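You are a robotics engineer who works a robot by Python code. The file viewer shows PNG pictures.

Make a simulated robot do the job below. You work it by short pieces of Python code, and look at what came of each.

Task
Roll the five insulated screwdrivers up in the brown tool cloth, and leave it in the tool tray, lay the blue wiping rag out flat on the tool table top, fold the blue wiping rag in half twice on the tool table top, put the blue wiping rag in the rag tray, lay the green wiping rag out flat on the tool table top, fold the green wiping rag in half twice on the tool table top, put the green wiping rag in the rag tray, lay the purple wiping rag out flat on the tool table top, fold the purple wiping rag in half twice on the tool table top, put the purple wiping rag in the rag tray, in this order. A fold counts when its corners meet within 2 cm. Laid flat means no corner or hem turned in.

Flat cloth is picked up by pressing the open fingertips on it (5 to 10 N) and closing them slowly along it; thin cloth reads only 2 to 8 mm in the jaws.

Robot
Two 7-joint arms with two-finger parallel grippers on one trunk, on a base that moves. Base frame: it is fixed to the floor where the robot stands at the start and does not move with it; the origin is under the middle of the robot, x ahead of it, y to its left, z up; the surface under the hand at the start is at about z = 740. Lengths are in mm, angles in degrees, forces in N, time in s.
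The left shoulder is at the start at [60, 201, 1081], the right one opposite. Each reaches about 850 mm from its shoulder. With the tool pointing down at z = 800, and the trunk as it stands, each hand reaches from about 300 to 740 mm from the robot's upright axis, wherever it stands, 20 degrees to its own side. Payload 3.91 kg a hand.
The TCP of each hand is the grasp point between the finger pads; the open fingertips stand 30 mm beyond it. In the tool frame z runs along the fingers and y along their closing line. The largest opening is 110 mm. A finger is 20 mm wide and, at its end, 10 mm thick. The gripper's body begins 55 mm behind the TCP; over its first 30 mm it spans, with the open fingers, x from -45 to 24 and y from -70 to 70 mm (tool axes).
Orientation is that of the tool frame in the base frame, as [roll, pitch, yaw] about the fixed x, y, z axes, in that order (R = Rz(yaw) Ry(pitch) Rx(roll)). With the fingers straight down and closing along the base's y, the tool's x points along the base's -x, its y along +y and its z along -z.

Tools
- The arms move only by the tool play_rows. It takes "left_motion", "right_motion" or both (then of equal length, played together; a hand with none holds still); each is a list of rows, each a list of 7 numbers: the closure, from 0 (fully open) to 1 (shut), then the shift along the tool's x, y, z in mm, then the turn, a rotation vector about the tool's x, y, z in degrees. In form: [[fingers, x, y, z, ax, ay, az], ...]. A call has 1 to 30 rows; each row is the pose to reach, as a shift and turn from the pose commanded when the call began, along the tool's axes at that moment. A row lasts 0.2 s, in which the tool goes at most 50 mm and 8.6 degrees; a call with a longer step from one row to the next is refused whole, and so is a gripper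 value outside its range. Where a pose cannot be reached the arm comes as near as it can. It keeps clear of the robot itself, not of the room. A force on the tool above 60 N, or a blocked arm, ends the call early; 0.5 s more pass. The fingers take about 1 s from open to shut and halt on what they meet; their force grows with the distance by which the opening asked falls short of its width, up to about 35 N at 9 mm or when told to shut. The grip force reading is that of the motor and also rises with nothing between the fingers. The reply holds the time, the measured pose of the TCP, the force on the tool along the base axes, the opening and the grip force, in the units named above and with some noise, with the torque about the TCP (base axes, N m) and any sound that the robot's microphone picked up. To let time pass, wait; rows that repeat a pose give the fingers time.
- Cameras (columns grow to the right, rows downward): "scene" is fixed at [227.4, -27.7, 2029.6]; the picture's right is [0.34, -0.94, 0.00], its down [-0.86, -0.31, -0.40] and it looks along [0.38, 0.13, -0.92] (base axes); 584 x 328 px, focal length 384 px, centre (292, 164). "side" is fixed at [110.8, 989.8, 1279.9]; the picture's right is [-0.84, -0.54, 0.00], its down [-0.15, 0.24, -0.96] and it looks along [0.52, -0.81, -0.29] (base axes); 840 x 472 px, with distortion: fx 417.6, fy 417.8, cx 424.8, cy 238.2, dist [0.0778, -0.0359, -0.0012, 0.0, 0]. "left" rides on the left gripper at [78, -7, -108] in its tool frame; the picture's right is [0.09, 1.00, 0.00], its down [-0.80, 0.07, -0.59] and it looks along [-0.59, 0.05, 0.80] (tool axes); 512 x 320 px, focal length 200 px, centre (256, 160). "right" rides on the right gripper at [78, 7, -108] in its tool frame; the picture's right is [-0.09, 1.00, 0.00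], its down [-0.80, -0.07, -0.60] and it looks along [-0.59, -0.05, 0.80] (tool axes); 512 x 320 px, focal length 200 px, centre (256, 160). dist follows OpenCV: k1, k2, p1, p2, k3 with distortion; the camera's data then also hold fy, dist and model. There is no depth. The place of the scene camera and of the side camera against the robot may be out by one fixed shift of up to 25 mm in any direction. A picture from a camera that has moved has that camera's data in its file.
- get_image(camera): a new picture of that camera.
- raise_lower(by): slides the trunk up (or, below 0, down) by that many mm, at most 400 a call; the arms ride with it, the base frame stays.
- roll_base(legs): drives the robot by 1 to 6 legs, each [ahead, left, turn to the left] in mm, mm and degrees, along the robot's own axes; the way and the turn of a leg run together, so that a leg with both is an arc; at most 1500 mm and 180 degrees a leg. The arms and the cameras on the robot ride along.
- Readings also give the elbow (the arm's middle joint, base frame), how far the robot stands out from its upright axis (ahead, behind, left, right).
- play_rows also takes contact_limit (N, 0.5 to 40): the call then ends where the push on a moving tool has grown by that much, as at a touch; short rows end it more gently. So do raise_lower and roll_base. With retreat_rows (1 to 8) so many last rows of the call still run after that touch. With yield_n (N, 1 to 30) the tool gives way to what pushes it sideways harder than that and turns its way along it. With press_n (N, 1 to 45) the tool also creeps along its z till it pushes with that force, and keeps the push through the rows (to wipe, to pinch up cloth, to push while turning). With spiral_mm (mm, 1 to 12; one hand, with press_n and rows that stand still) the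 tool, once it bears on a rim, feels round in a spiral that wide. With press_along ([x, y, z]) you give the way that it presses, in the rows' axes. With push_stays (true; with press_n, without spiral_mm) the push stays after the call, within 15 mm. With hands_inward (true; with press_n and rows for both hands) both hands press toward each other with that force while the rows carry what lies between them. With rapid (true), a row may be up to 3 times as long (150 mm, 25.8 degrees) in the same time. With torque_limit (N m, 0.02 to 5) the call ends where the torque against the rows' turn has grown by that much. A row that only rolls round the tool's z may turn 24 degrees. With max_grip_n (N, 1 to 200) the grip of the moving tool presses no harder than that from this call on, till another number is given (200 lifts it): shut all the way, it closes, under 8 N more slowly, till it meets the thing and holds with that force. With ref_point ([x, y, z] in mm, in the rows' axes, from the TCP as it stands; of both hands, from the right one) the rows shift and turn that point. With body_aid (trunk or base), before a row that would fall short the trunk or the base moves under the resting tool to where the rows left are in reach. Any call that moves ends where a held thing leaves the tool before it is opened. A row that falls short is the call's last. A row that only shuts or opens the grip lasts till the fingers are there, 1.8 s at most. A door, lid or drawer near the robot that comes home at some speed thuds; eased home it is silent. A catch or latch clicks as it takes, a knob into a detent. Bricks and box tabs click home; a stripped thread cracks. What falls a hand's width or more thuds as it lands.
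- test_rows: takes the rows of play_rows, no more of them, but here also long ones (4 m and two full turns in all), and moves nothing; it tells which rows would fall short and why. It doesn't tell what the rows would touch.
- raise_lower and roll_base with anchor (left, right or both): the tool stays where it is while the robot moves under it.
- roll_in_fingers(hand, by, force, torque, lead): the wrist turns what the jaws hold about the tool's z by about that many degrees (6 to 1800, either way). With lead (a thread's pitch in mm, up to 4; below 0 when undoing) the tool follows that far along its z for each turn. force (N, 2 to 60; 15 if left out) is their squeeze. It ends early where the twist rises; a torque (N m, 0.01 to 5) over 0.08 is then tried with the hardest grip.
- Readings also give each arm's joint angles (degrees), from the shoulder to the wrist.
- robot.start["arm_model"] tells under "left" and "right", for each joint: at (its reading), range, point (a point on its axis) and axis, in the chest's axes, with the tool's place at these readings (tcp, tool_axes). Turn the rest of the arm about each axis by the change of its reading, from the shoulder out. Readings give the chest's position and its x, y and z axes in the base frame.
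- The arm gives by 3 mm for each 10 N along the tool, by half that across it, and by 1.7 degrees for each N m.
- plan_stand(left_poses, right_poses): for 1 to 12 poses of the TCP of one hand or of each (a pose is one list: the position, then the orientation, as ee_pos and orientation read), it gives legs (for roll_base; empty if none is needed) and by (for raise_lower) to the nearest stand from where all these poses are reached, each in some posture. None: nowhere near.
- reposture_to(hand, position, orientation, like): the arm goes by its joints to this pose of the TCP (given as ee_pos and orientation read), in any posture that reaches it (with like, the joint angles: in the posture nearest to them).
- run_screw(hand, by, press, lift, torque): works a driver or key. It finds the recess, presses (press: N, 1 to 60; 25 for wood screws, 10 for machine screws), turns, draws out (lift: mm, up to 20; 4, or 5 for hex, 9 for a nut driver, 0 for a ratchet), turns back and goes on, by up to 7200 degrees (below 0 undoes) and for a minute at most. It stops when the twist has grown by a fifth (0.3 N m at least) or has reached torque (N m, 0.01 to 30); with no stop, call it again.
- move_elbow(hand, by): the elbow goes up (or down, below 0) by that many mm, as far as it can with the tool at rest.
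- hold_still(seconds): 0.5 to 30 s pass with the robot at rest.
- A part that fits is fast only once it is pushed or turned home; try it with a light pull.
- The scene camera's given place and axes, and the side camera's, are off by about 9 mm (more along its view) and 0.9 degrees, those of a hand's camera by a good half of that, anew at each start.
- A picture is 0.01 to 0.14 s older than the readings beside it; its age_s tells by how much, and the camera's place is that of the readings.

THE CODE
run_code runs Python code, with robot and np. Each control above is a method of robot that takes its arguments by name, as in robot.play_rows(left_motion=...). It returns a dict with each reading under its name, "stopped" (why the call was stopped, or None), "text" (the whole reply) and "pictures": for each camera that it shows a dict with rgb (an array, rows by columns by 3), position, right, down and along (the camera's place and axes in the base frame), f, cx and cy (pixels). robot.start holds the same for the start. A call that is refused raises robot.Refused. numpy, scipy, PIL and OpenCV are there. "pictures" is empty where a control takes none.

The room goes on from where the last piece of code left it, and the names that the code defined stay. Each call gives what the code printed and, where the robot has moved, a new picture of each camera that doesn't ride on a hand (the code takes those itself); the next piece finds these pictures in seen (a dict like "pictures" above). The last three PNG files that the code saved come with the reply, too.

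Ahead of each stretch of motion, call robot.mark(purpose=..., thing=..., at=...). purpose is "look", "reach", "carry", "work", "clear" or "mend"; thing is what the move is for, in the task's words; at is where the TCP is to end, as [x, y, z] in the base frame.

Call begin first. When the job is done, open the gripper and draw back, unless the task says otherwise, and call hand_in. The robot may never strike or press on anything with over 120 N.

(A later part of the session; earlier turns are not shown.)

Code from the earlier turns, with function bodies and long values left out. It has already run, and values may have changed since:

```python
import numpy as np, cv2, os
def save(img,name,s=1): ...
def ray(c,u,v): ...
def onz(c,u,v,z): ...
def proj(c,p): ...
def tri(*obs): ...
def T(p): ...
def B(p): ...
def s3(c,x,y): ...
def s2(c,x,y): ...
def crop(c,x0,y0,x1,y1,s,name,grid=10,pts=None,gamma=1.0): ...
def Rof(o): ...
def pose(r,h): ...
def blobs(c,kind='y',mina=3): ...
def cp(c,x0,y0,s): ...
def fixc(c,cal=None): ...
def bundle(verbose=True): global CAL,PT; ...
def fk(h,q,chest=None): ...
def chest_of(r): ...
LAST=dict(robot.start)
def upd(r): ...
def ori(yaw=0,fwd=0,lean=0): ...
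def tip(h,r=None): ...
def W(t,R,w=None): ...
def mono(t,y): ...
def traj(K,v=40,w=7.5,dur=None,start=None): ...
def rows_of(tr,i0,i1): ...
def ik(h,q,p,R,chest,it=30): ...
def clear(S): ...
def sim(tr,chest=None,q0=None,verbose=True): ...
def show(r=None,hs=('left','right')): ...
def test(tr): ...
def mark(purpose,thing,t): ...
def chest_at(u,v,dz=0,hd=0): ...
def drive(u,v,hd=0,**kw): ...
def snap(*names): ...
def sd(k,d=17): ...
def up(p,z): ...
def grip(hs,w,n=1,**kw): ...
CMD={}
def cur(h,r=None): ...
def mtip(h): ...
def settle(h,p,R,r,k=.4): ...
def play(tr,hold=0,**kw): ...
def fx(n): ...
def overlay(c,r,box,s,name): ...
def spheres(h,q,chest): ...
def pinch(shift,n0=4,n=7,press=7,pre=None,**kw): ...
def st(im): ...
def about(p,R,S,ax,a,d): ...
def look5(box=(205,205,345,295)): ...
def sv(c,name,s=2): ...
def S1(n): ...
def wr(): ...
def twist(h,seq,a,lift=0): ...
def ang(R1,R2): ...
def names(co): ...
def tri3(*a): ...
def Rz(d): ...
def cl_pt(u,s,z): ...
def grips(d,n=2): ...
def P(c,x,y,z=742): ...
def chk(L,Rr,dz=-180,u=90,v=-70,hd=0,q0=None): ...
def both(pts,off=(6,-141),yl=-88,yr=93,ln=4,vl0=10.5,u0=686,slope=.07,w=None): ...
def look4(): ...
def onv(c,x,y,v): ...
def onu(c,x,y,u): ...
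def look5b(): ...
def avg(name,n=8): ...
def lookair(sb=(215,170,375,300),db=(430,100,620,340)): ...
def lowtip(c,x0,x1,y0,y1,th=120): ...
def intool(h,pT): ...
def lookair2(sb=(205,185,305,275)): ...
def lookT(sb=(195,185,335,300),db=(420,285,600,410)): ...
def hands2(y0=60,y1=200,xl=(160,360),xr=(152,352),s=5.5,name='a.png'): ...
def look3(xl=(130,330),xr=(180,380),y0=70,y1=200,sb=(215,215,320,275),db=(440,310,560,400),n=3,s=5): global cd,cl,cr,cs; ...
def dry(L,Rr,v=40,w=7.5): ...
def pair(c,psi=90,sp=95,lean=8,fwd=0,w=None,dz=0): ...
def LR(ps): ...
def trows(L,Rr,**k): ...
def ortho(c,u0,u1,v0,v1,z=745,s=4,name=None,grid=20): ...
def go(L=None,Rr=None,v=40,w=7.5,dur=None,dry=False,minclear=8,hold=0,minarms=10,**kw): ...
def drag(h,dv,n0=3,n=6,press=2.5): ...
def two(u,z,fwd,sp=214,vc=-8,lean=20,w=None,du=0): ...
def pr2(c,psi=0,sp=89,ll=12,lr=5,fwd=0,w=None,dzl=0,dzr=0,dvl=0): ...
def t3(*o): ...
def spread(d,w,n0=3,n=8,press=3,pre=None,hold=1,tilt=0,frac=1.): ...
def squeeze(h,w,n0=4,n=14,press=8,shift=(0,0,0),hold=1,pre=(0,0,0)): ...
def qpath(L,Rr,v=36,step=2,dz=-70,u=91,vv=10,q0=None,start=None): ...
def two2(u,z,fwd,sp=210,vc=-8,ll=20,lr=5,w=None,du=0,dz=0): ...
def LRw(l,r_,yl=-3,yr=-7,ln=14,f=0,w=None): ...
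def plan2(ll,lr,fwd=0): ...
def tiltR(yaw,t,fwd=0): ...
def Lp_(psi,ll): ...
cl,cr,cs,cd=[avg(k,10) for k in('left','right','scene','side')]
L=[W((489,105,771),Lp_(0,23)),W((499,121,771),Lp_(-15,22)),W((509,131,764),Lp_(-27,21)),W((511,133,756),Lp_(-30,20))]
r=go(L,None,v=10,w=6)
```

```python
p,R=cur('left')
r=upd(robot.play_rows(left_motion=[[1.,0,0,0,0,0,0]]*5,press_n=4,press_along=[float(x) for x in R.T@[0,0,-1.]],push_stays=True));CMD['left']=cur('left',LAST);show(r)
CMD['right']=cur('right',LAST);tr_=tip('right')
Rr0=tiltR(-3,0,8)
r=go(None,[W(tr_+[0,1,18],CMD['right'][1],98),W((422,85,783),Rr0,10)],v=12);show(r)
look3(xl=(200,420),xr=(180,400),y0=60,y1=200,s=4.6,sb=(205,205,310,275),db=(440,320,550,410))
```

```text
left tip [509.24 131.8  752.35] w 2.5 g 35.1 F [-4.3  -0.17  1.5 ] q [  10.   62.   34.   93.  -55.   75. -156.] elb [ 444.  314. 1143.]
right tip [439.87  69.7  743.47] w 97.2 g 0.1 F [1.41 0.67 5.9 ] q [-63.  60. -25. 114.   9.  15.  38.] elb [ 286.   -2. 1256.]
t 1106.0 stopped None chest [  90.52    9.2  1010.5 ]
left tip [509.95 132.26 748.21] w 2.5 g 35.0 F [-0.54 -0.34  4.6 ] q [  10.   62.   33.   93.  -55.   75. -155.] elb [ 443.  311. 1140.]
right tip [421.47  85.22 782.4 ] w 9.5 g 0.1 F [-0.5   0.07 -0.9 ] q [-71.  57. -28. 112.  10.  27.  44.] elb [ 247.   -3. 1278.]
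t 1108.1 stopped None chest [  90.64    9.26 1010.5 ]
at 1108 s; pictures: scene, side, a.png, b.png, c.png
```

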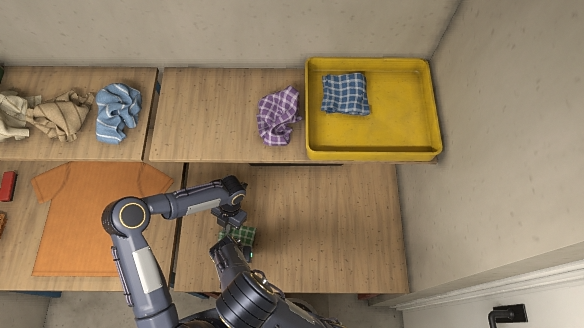

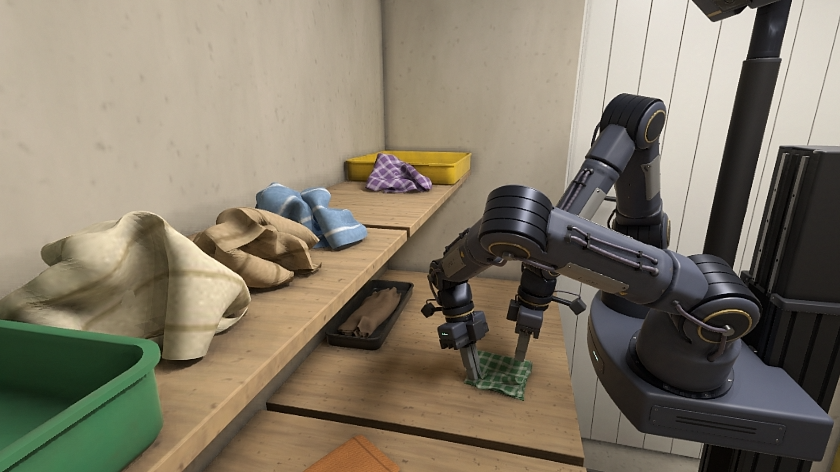

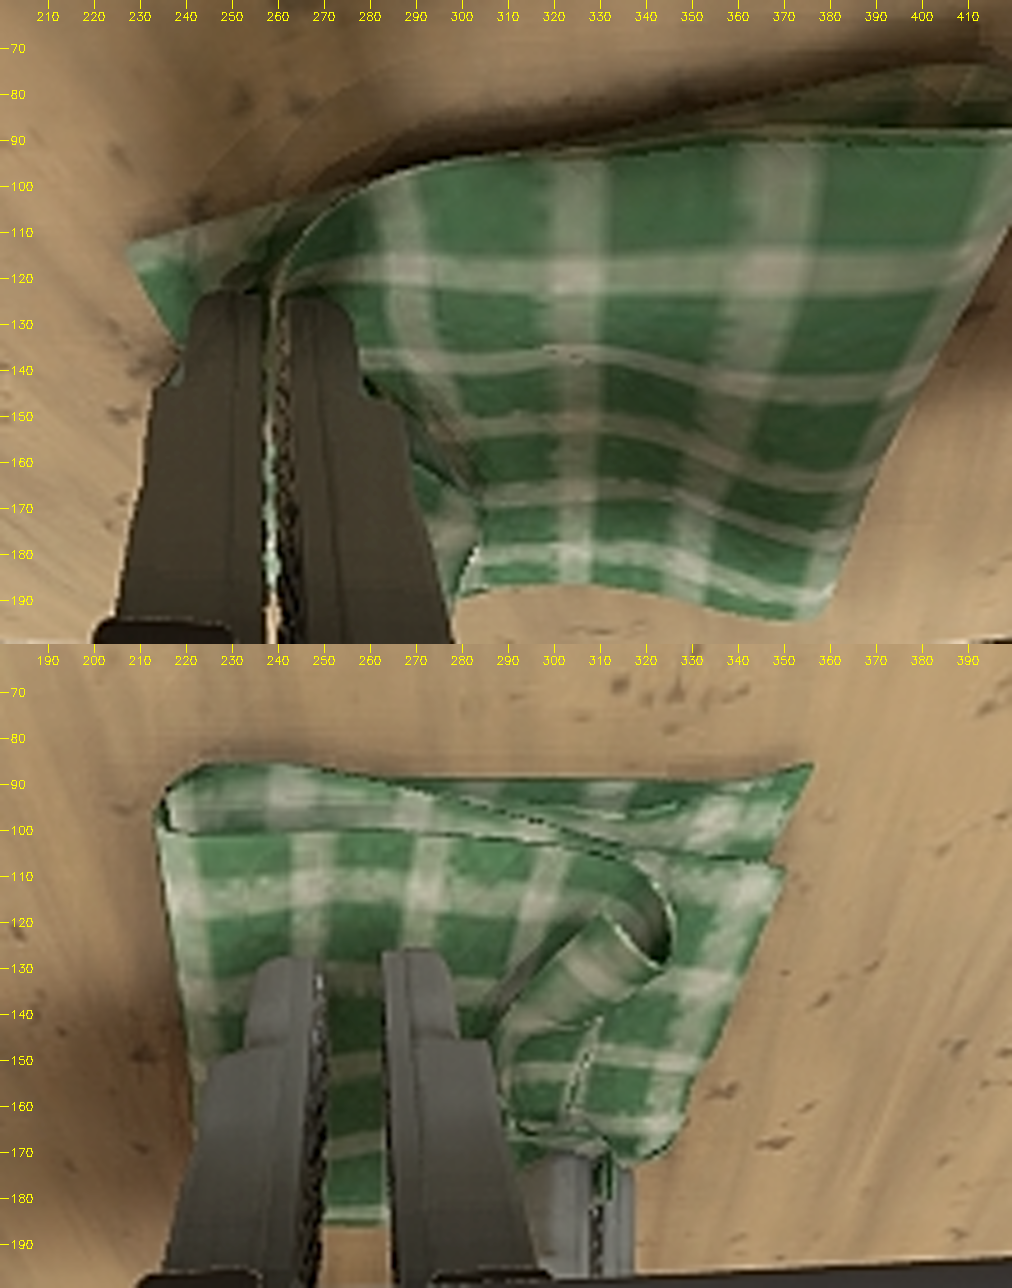

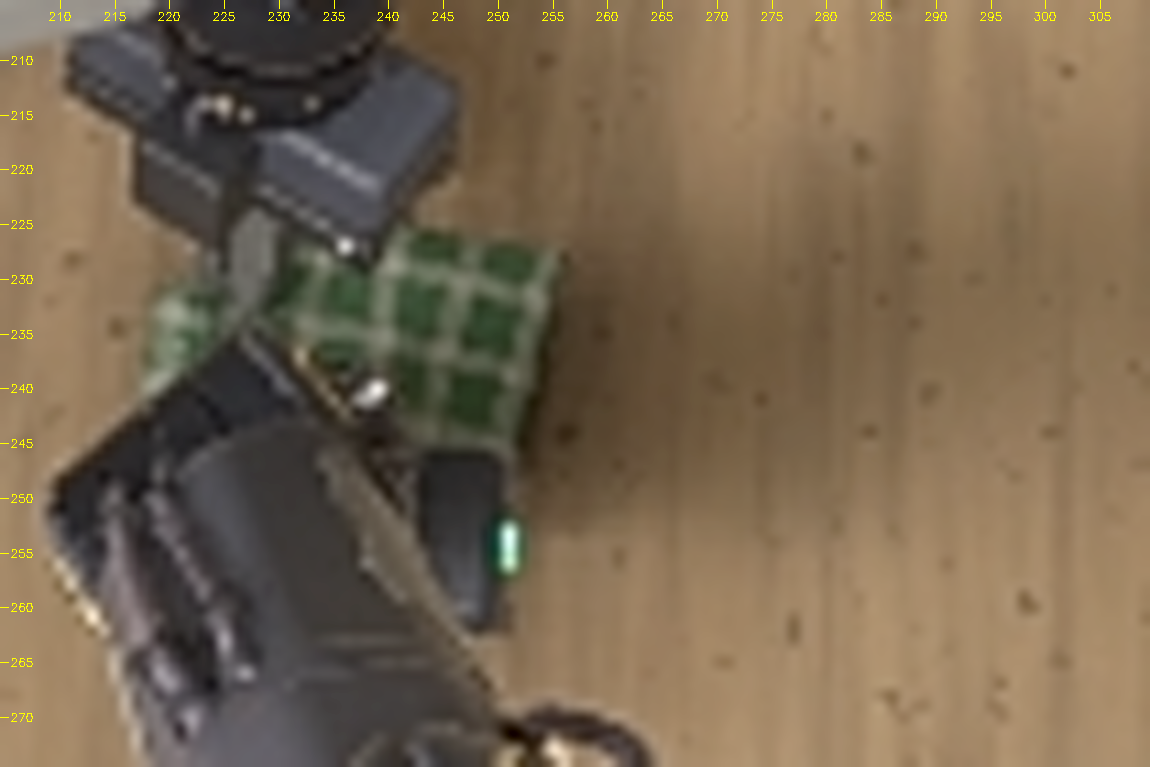

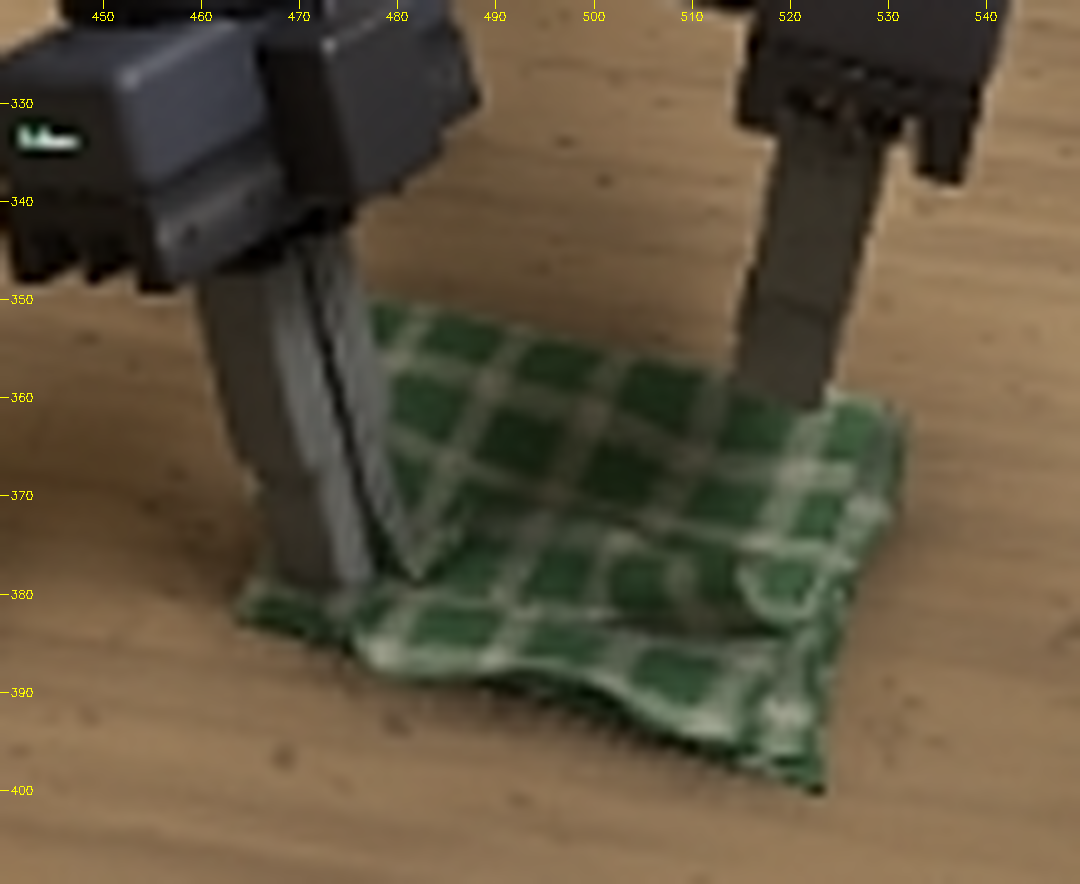

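```python
print('NL',P(cr,356,85.5,741),'2nd',P(cr,349,90,745),'inner',P(cr,350,108,747),'D',t3((cr,311,118),(cd,515,377)),'roll',P(cr,326,128,755),'B',P(cr,213,96,750))
Rr=[W((430,125,780),Rr0,0),W((438,157,770),Rr0,0),W((439,158,752),Rr0,0)]
dry(None,Rr,v=14)
mark('mend','green wiping rag',(420,160,776))
r=go(None,Rr,v=[14,14,9]);show(r)
cr=avg('right',5);crop(cr,170,70,340,195,6.5,'a.png',gamma=.8)
```

```text
NL [406.7 171.6 741. ] 2nd [407.9 164.8 745. ] inner [424.2 168.1 747. ] D (array([424.3, 130.2, 761.3]), [3.4, 3.4]) roll [437.2 146.8 755. ] B [396.1  52.  750. ]
 sim right rows 8 clear (92, 'body-table', 8) ikerr 0.3 q [-71.  68. -26.  96.  12.  32.  48.] elbow [ 253.   43. 1230.]
 arms (23, 'body/body', 8)
left tip [510.07 132.3  748.27] w 2.5 g 35.2 F [-0.23 -0.66  3.5 ] q [  10.   62.   33.   93.  -55.   74. -155.] elb [ 444.  314. 1141.]
right tip [437.08 158.4  752.09] w 0.0 g 24.9 F [0.71 0.49 0.1 ] q [-71.  68. -26.  96.  12.  32.  48.] elb [ 252.   43. 1229.]
t 1110.3 stopped None chest [  90.68    9.35 1010.5 ]
at 1110 s; pictures: scene, side, a.png
```

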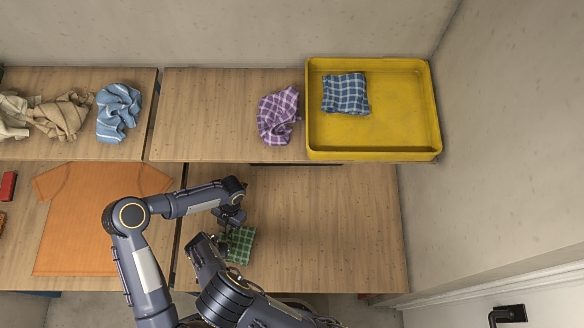

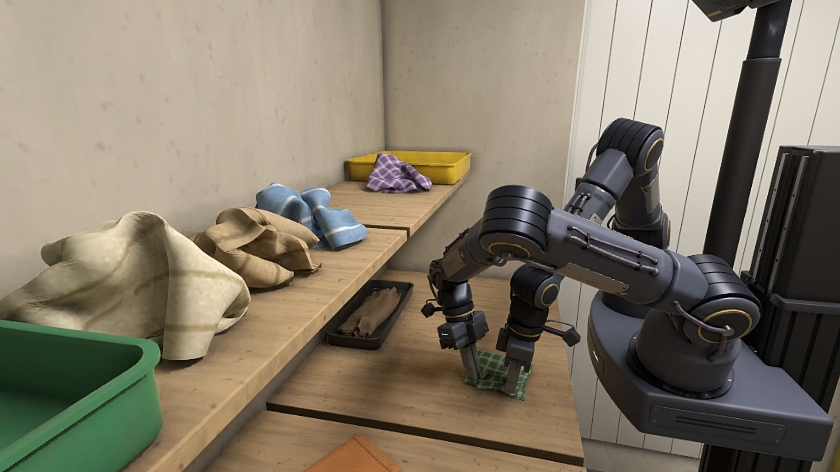

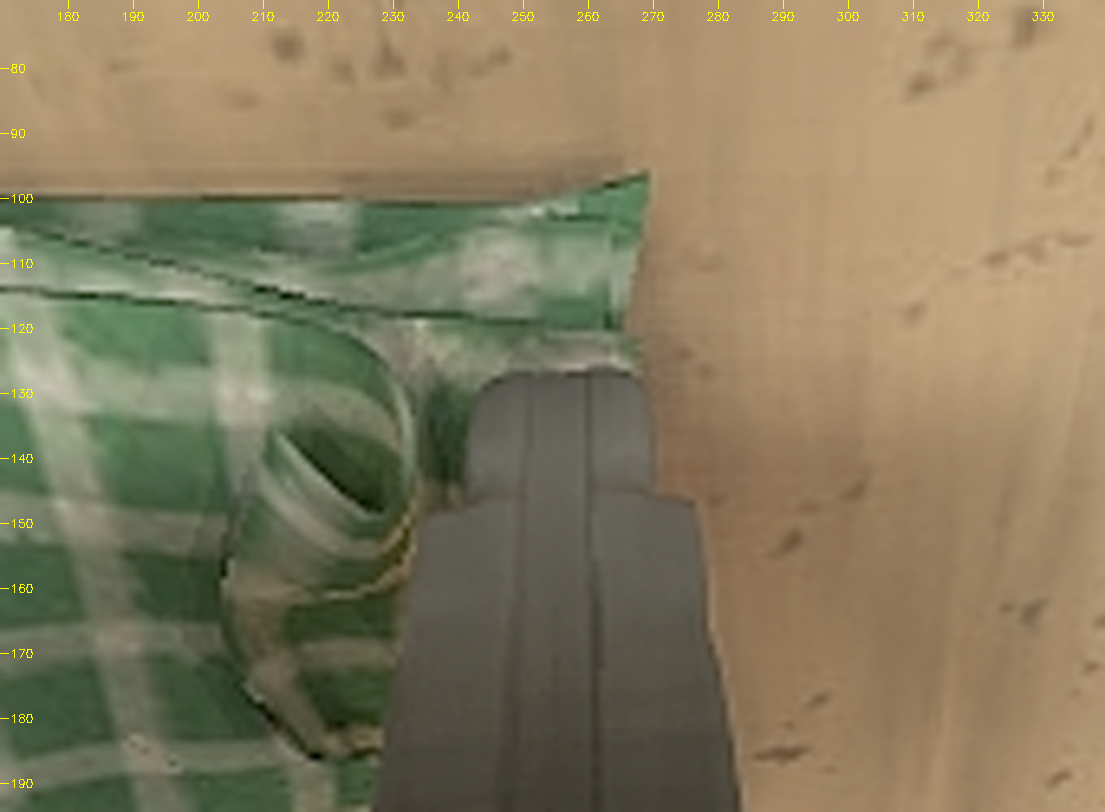

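```python
r=drag('right',(-18,0,0),n0=4,n=6,press=2.5);show(r)
cr=avg('right',5);cd=avg('side',5);crop(cr,170,70,340,195,6.5,'a.png',gamma=.8);crop(cd,450,340,550,410,11,'c.png',gamma=.7)
```

```text
left tip [510.09 132.35 748.27] w 2.5 g 35.3 F [-0.94  0.65  3.6 ] q [  10.   62.   33.   93.  -55.   74. -155.] elb [ 444.  314. 1141.]
right tip [419.83 158.4  744.5 ] w 0.0 g 25.4 F [ 2.49 -0.46  3.1 ] q [-73.  68. -25.  99.  12.  30.  50.] elb [ 245.   46. 1231.]
t 1112.8 stopped None chest [  90.68    9.35 1010.5 ]
at 1113 s; pictures: scene, side, a.png, c.png
```

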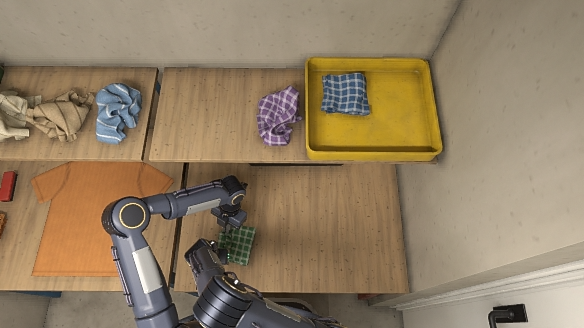

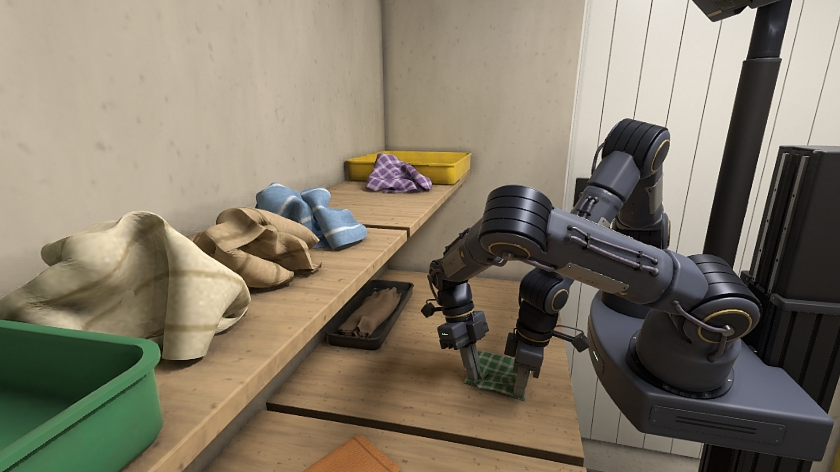

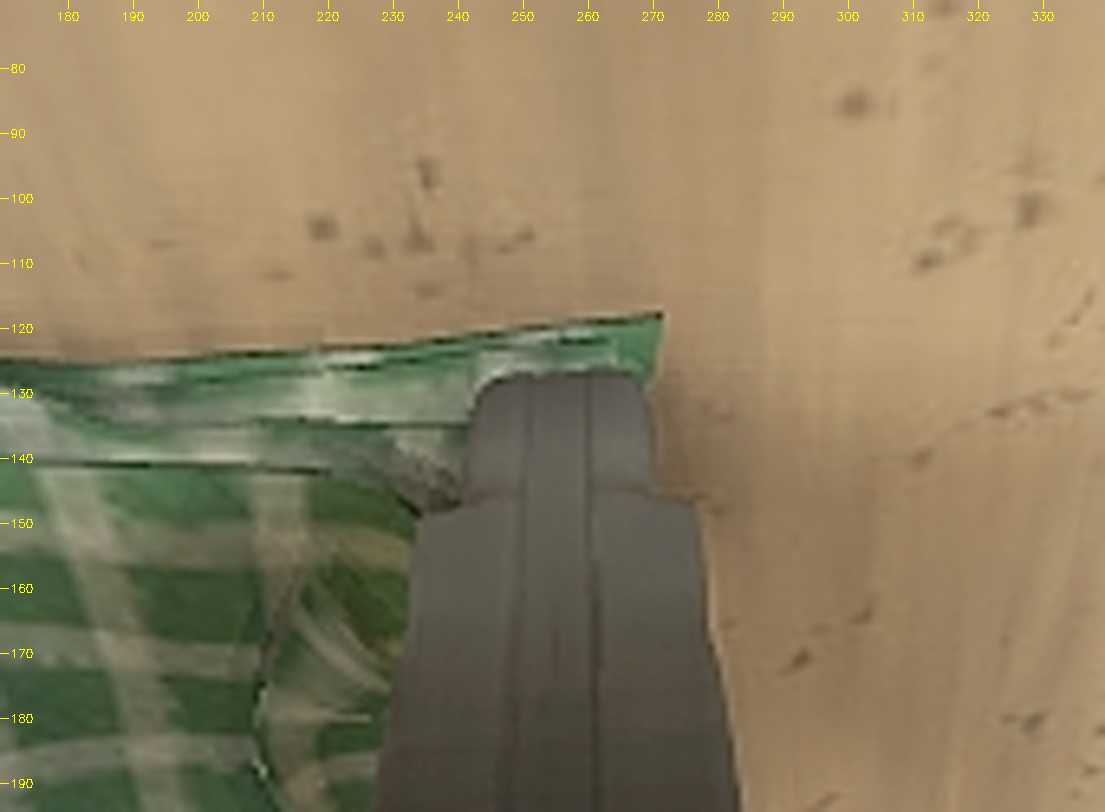

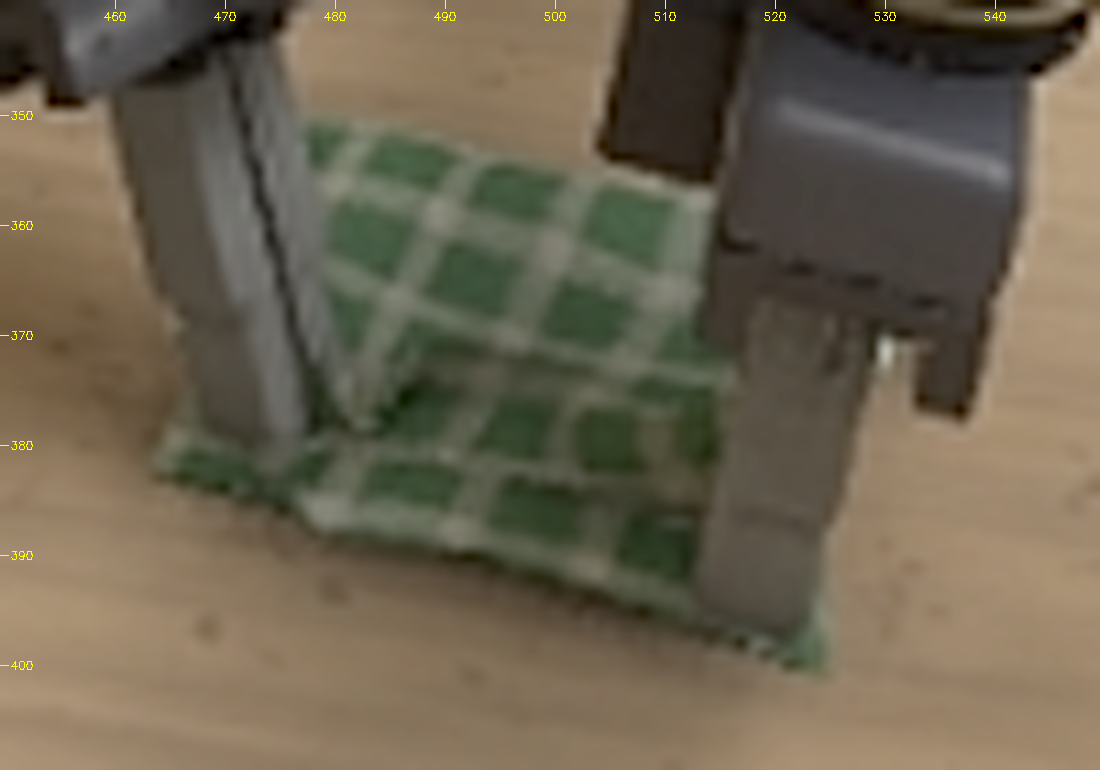

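```python
Rr0=tiltR(5,0,6)
r=go(None,[W((420,158,764),tiltR(-3,0,8),0),W((420,135,778),tiltR(1,0,7),0),W((422,98,770),Rr0,0)],v=13);show(r)
cr=avg('right',6);cd=avg('side',6);crop(cr,190,80,370,205,6.3,'a.png',gamma=.8);crop(cd,450,340,550,410,11,'c.png',gamma=.7)
ortho(cr,385,520,30,190,747,6.5,'b.png');
```

```text
left tip [510.19 132.32 748.27] w 2.5 g 34.8 F [-0.39 -0.5   3.7 ] q [  10.   62.   33.   93.  -55.   74. -155.] elb [ 444.  314. 1141.]
right tip [422.66  98.38 769.08] w 0.0 g 25.5 F [-0.23 -0.66  0.6 ] q [-66.  58. -24. 109.   8.  27.  38.] elb [ 267.   -2. 1268.]
t 1114.9 stopped None chest [  90.64    9.26 1010.5 ]
at 1115 s; pictures: scene, side, a.png, c.png, b.png
```

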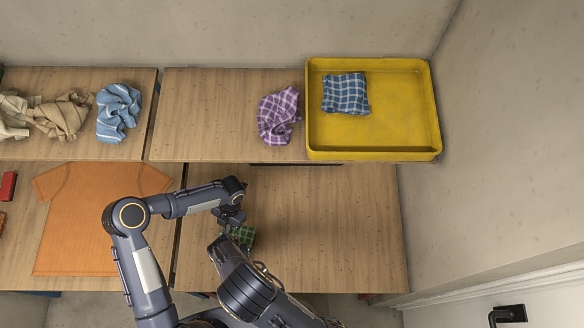

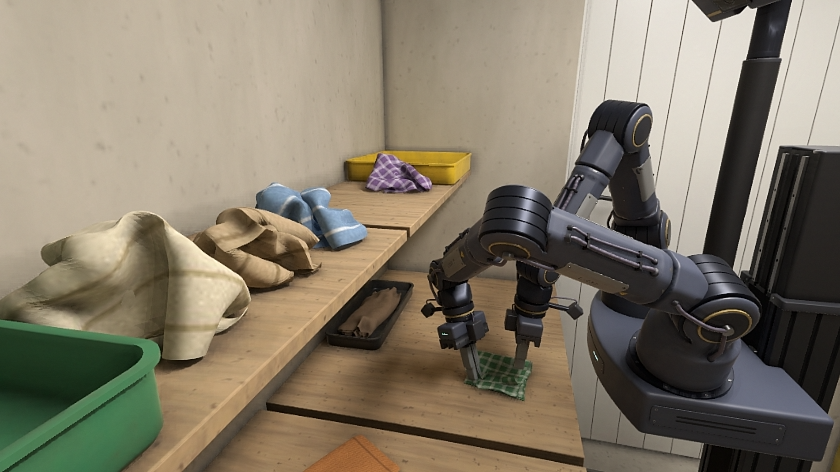

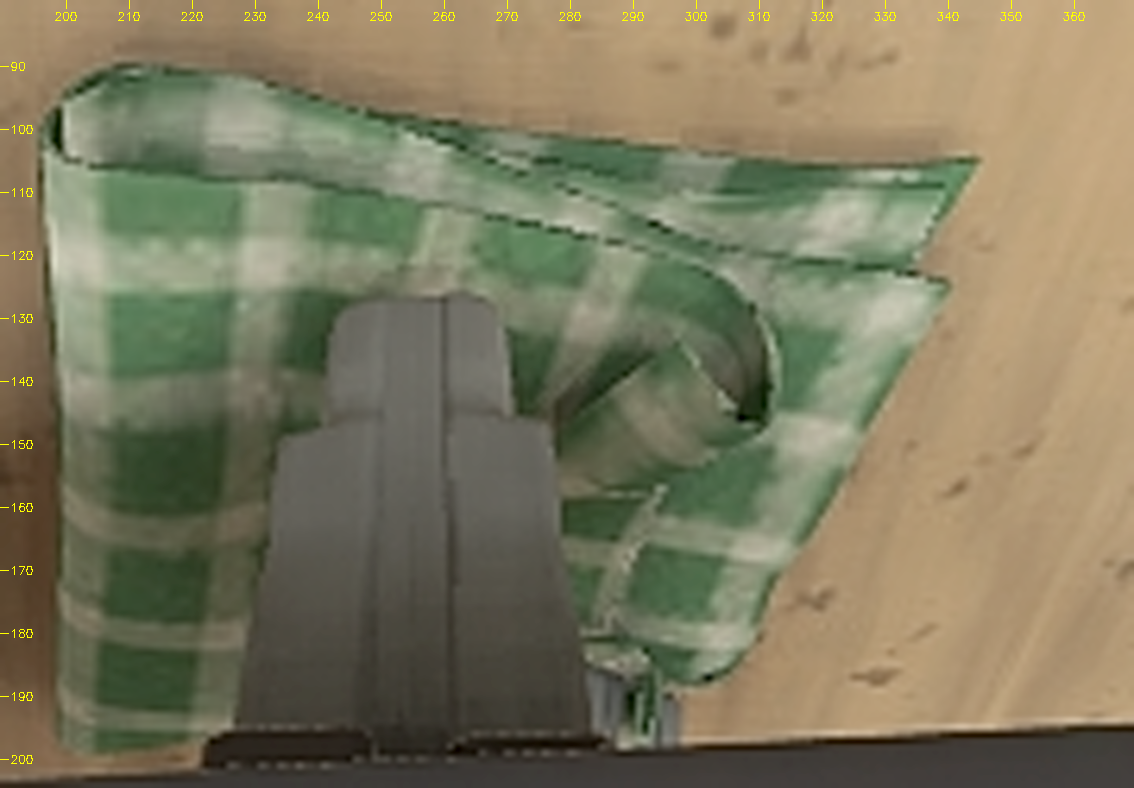

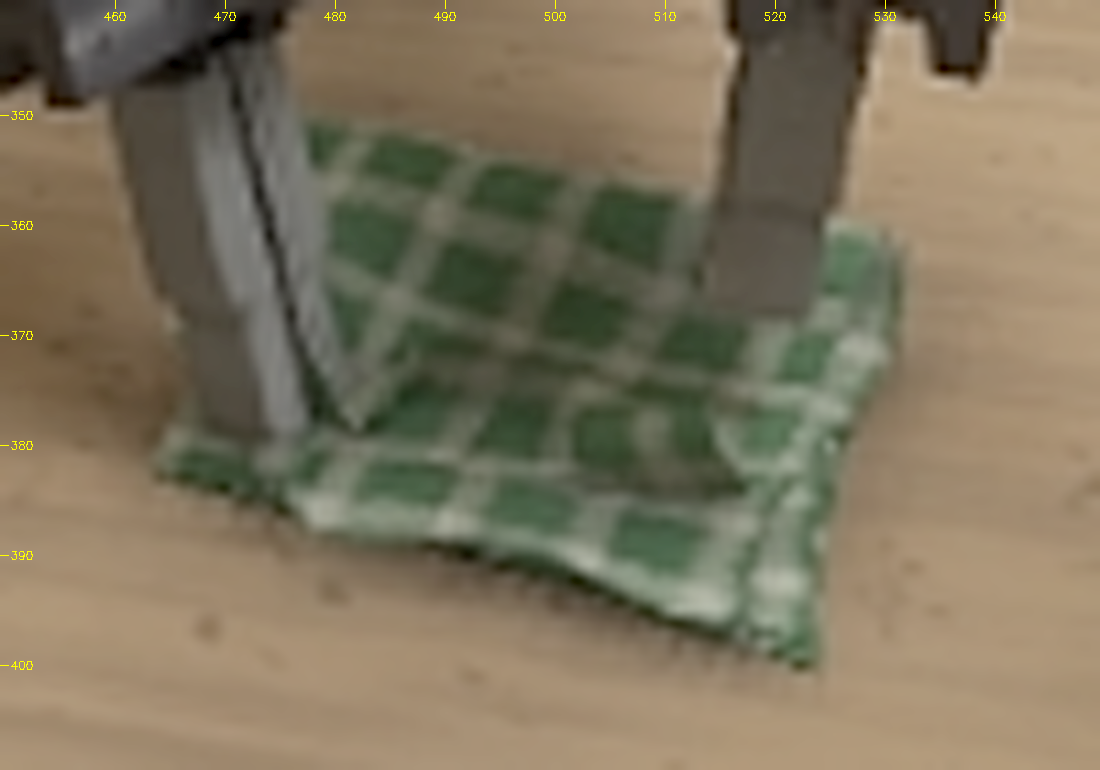

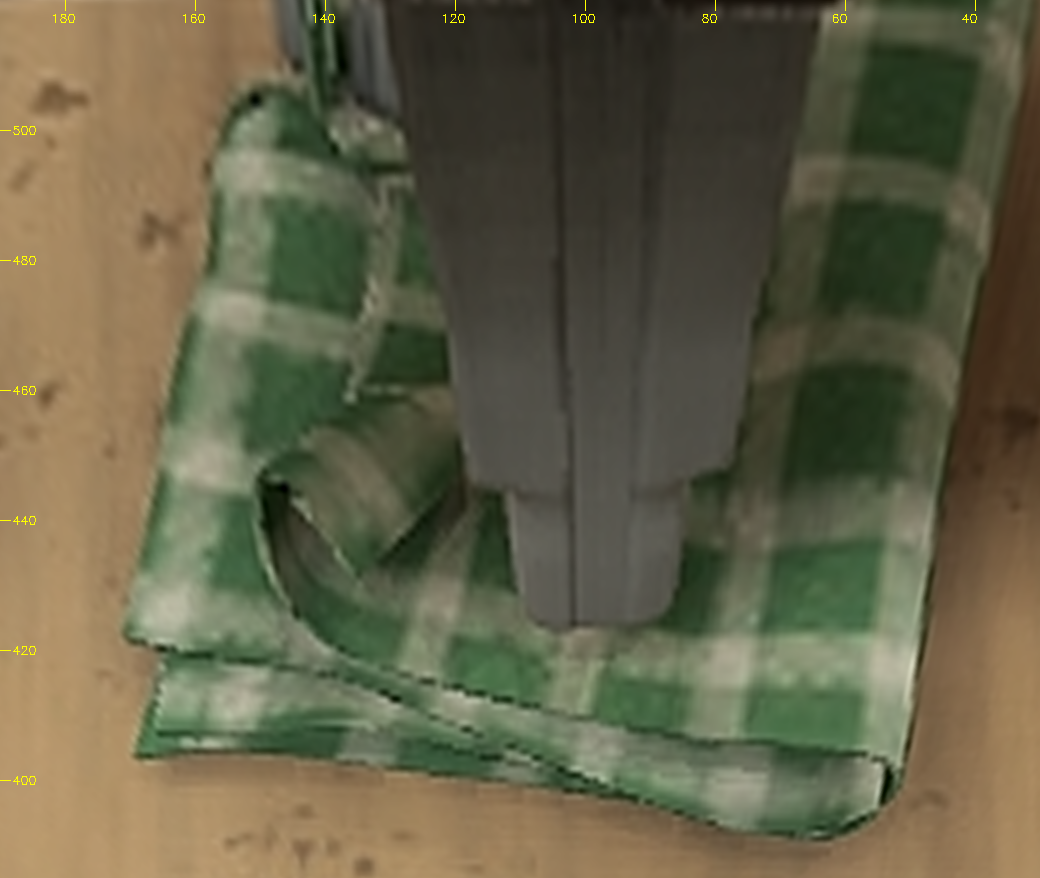

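```python
Rr0=tiltR(3,0,6)
r=go(None,[W((428,96,752),Rr0,0)],v=9)
d_=Rz(3)@np.array([0,1.,0])
r=spread({'right':d_},68,n0=5,n=8,press=4,tilt=2.);show(r)
cr=avg('right',6);cd=avg('side',6);crop(cr,170,80,350,205,6.3,'a.png',gamma=.8);crop(cd,450,340,550,410,11,'c.png',gamma=.7)
ortho(cr,385,520,30,190,747,6.5,'b.png');
```

```text
left tip [510.19 132.32 748.27] w 2.5 g 35.2 F [-0.31  0.32  3.7 ] q [  10.   62.   33.   93.  -55.   74. -155.] elb [ 444.  314. 1141.]
right tip [426.71 129.59 747.67] w 67.7 g 0.5 F [ 0.56 -0.52  3.  ] q [-66.  64. -22. 104.  10.  26.  41.] elb [ 277.   16. 1245.]
t 1119.0 stopped None chest [  90.64    9.26 1010.5 ]
at 1119 s; pictures: scene, side, a.png, c.png, b.png
```

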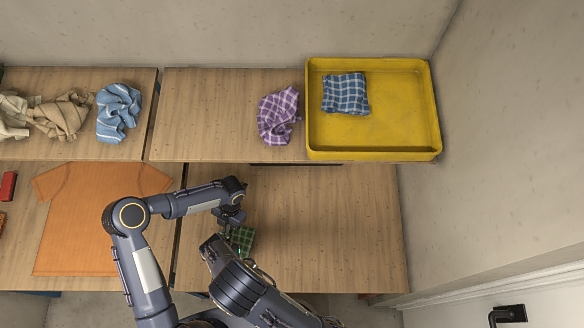

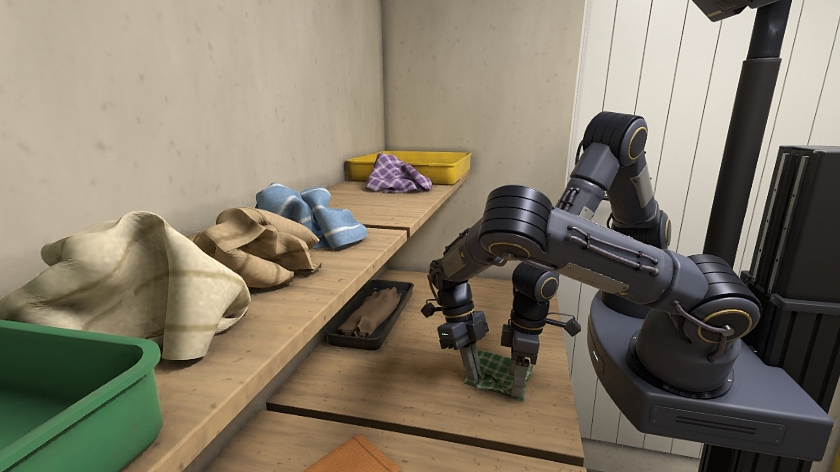

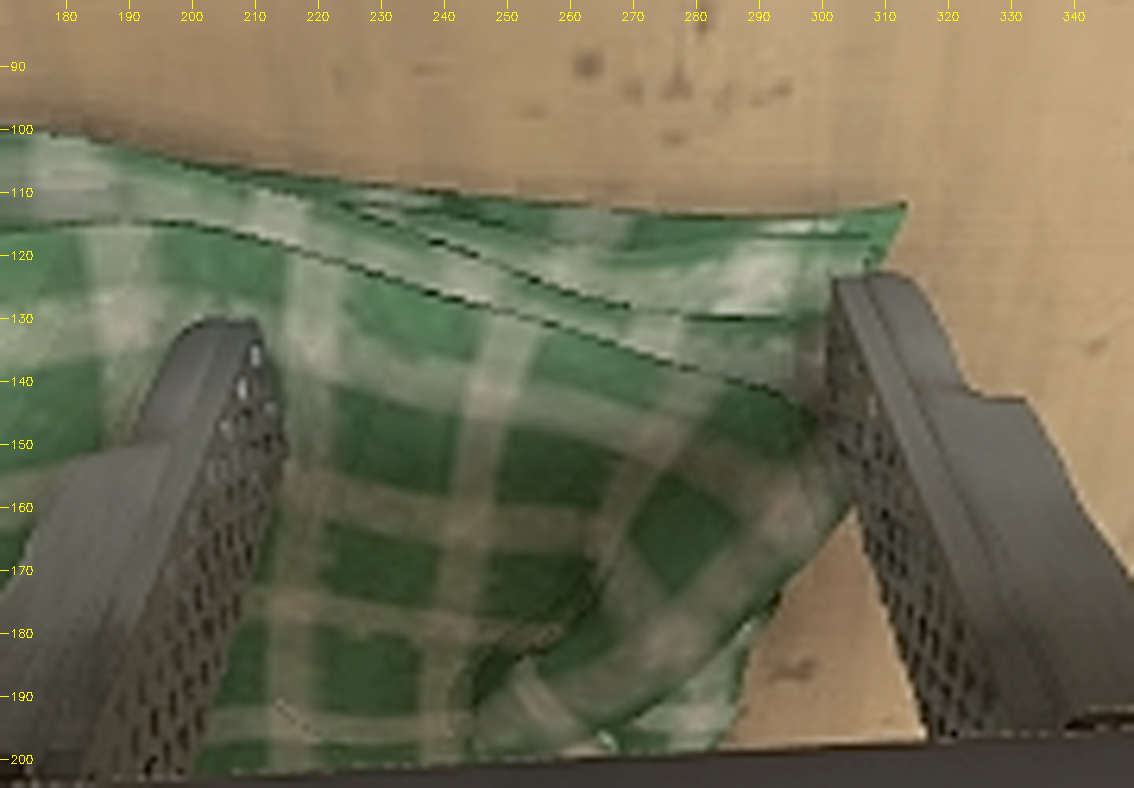

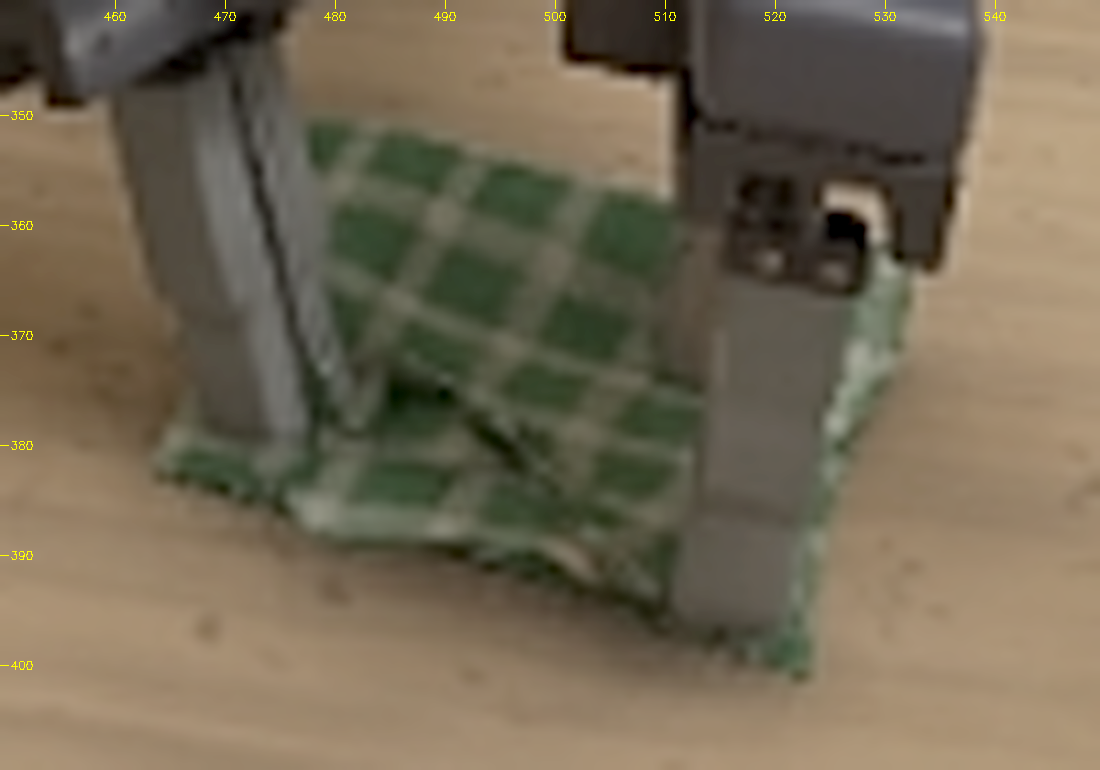

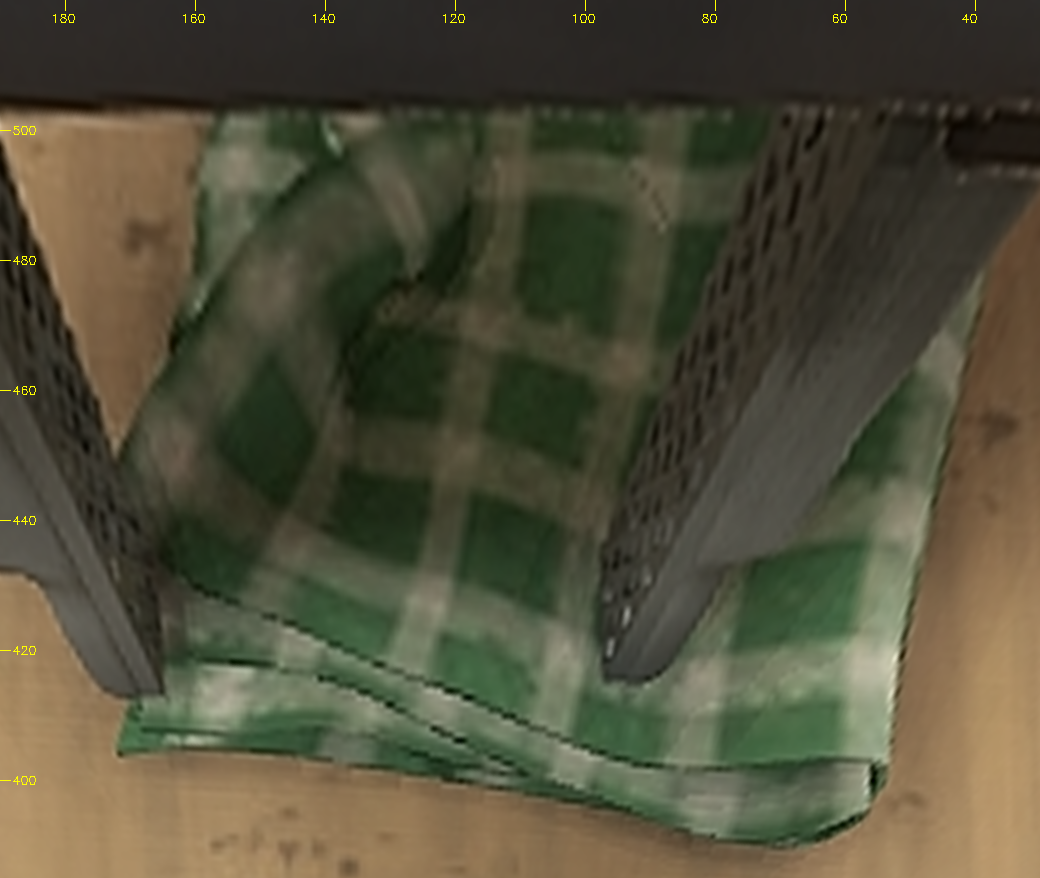

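```python
Rr0=tiltR(-3,0,7);tr_=tip('right')
Rr=[W(tr_+[1,3,16],CMD['right'][1],66),W((446,158,772),Rr0,0),W((450,163,754),Rr0,0)]
dry(None,Rr,v=11)
r=go(None,Rr,v=[11,9,9]);show(r)
cr=avg('right',6);cd=avg('side',6);crop(cr,170,80,350,205,6.3,'a.png',gamma=.8);crop(cd,450,340,550,410,11,'c.png',gamma=.7)
```

```text
sim right rows 8 clear (87, 'body-table', 0) ikerr 0.2 q [-69.  68. -26.  93.  11.  35.  48.] elbow [ 264.   40. 1227.]
 arms (14, 'body/body', 8)
left tip [510.19 132.32 748.27] w 2.5 g 35.0 F [0.3  0.53 3.9 ] q [  10.   62.   33.   93.  -55.   74. -155.] elb [ 444.  314. 1141.]
right tip [450.28 166.46 752.62] w 1.5 g 34.5 F [-0.05 -0.73  0.2 ] q [-68.  68. -25.  93.  11.  34.  48.] elb [ 266.   40. 1229.]
t 1121.2 stopped None chest [  90.68    9.35 1010.5 ]
at 1121 s; pictures: scene, side, a.png, c.png
```

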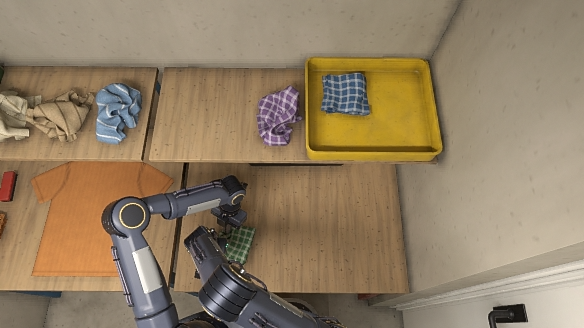

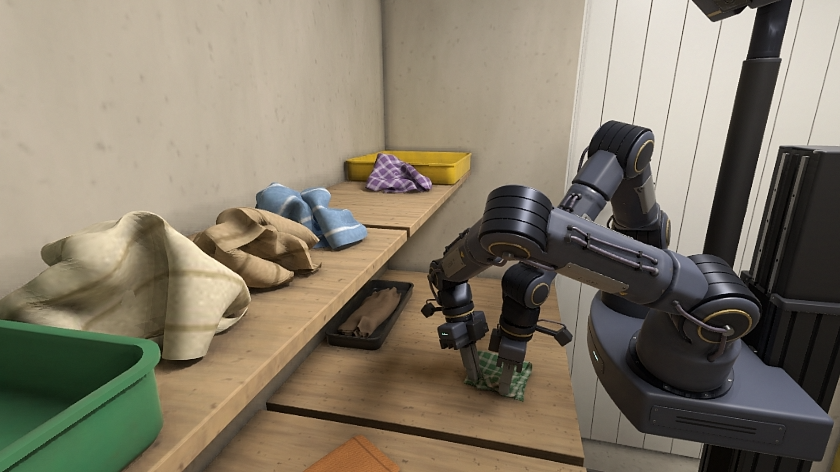

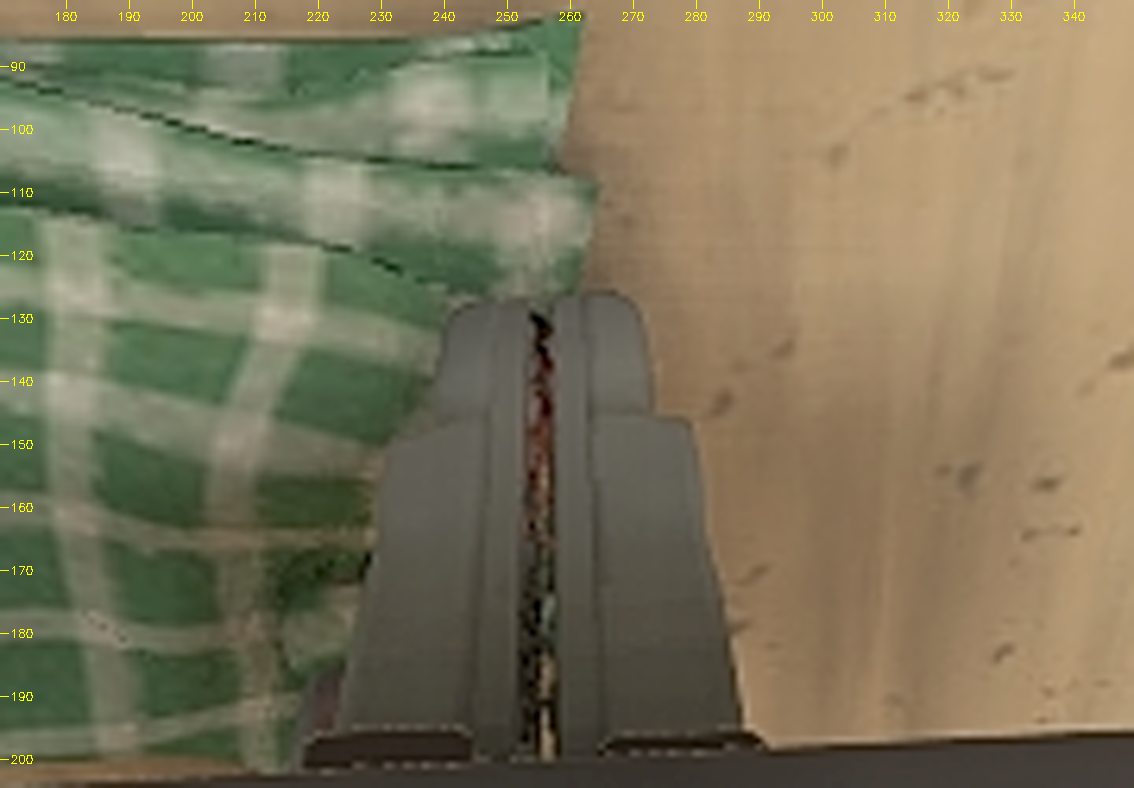

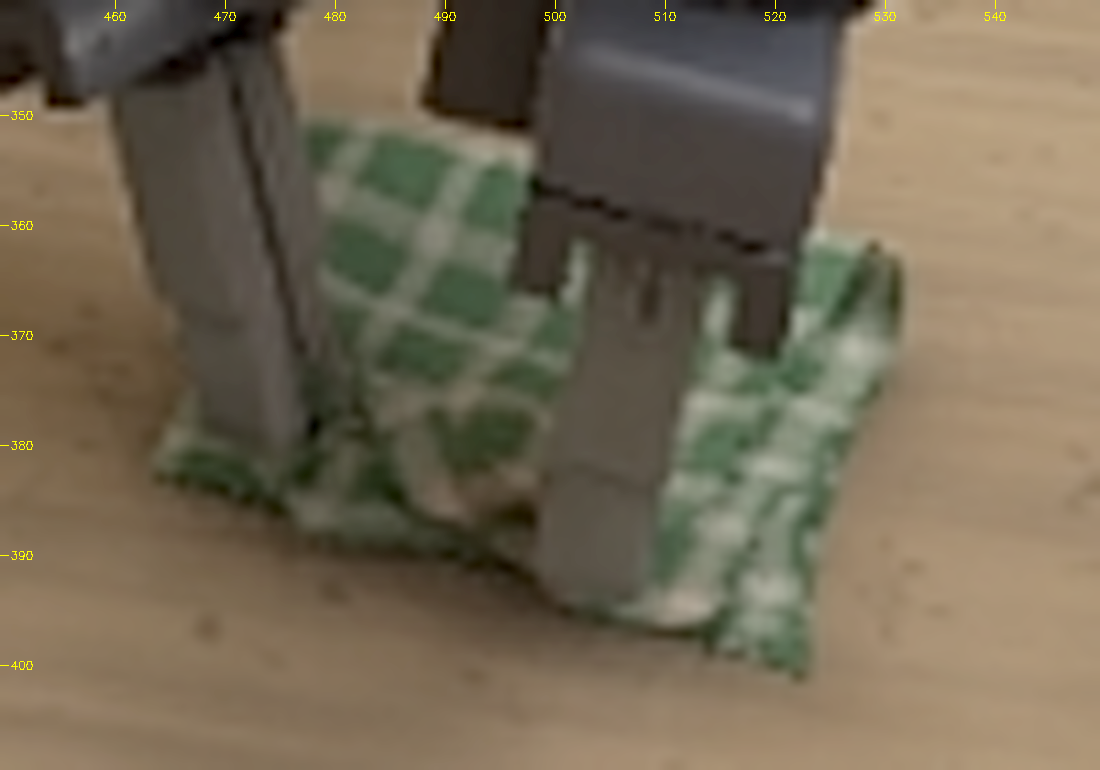

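```python
r=go(None,[W((436,164,755),Rr0,0),W((420,163,753),Rr0,0)],v=7);show(r)
cr=avg('right',6);cd=avg('side',6);crop(cr,160,80,340,205,6.3,'a.png',gamma=.8);crop(cd,450,340,550,410,11,'c.png',gamma=.7)
cl=avg('left',6);crop(cl,200,70,440,205,4.7,'b.png',gamma=.8);
```

```text
left tip [509.96 132.54 748.31] w 2.5 g 35.4 F [-1.1  0.5  4.3] q [  10.   62.   33.   93.  -55.   75. -155.] elb [ 444.  314. 1141.]
right tip [419.99 162.19 751.53] w 1.5 g 35.4 F [ 2.01 -0.93  0.8 ] q [-72.  68. -25.  98.  12.  32.  50.] elb [ 246.   44. 1234.]
t 1122.7 stopped None chest [  90.77    9.32 1010.5 ]
at 1123 s; pictures: scene, side, a.png, c.png, b.png
```

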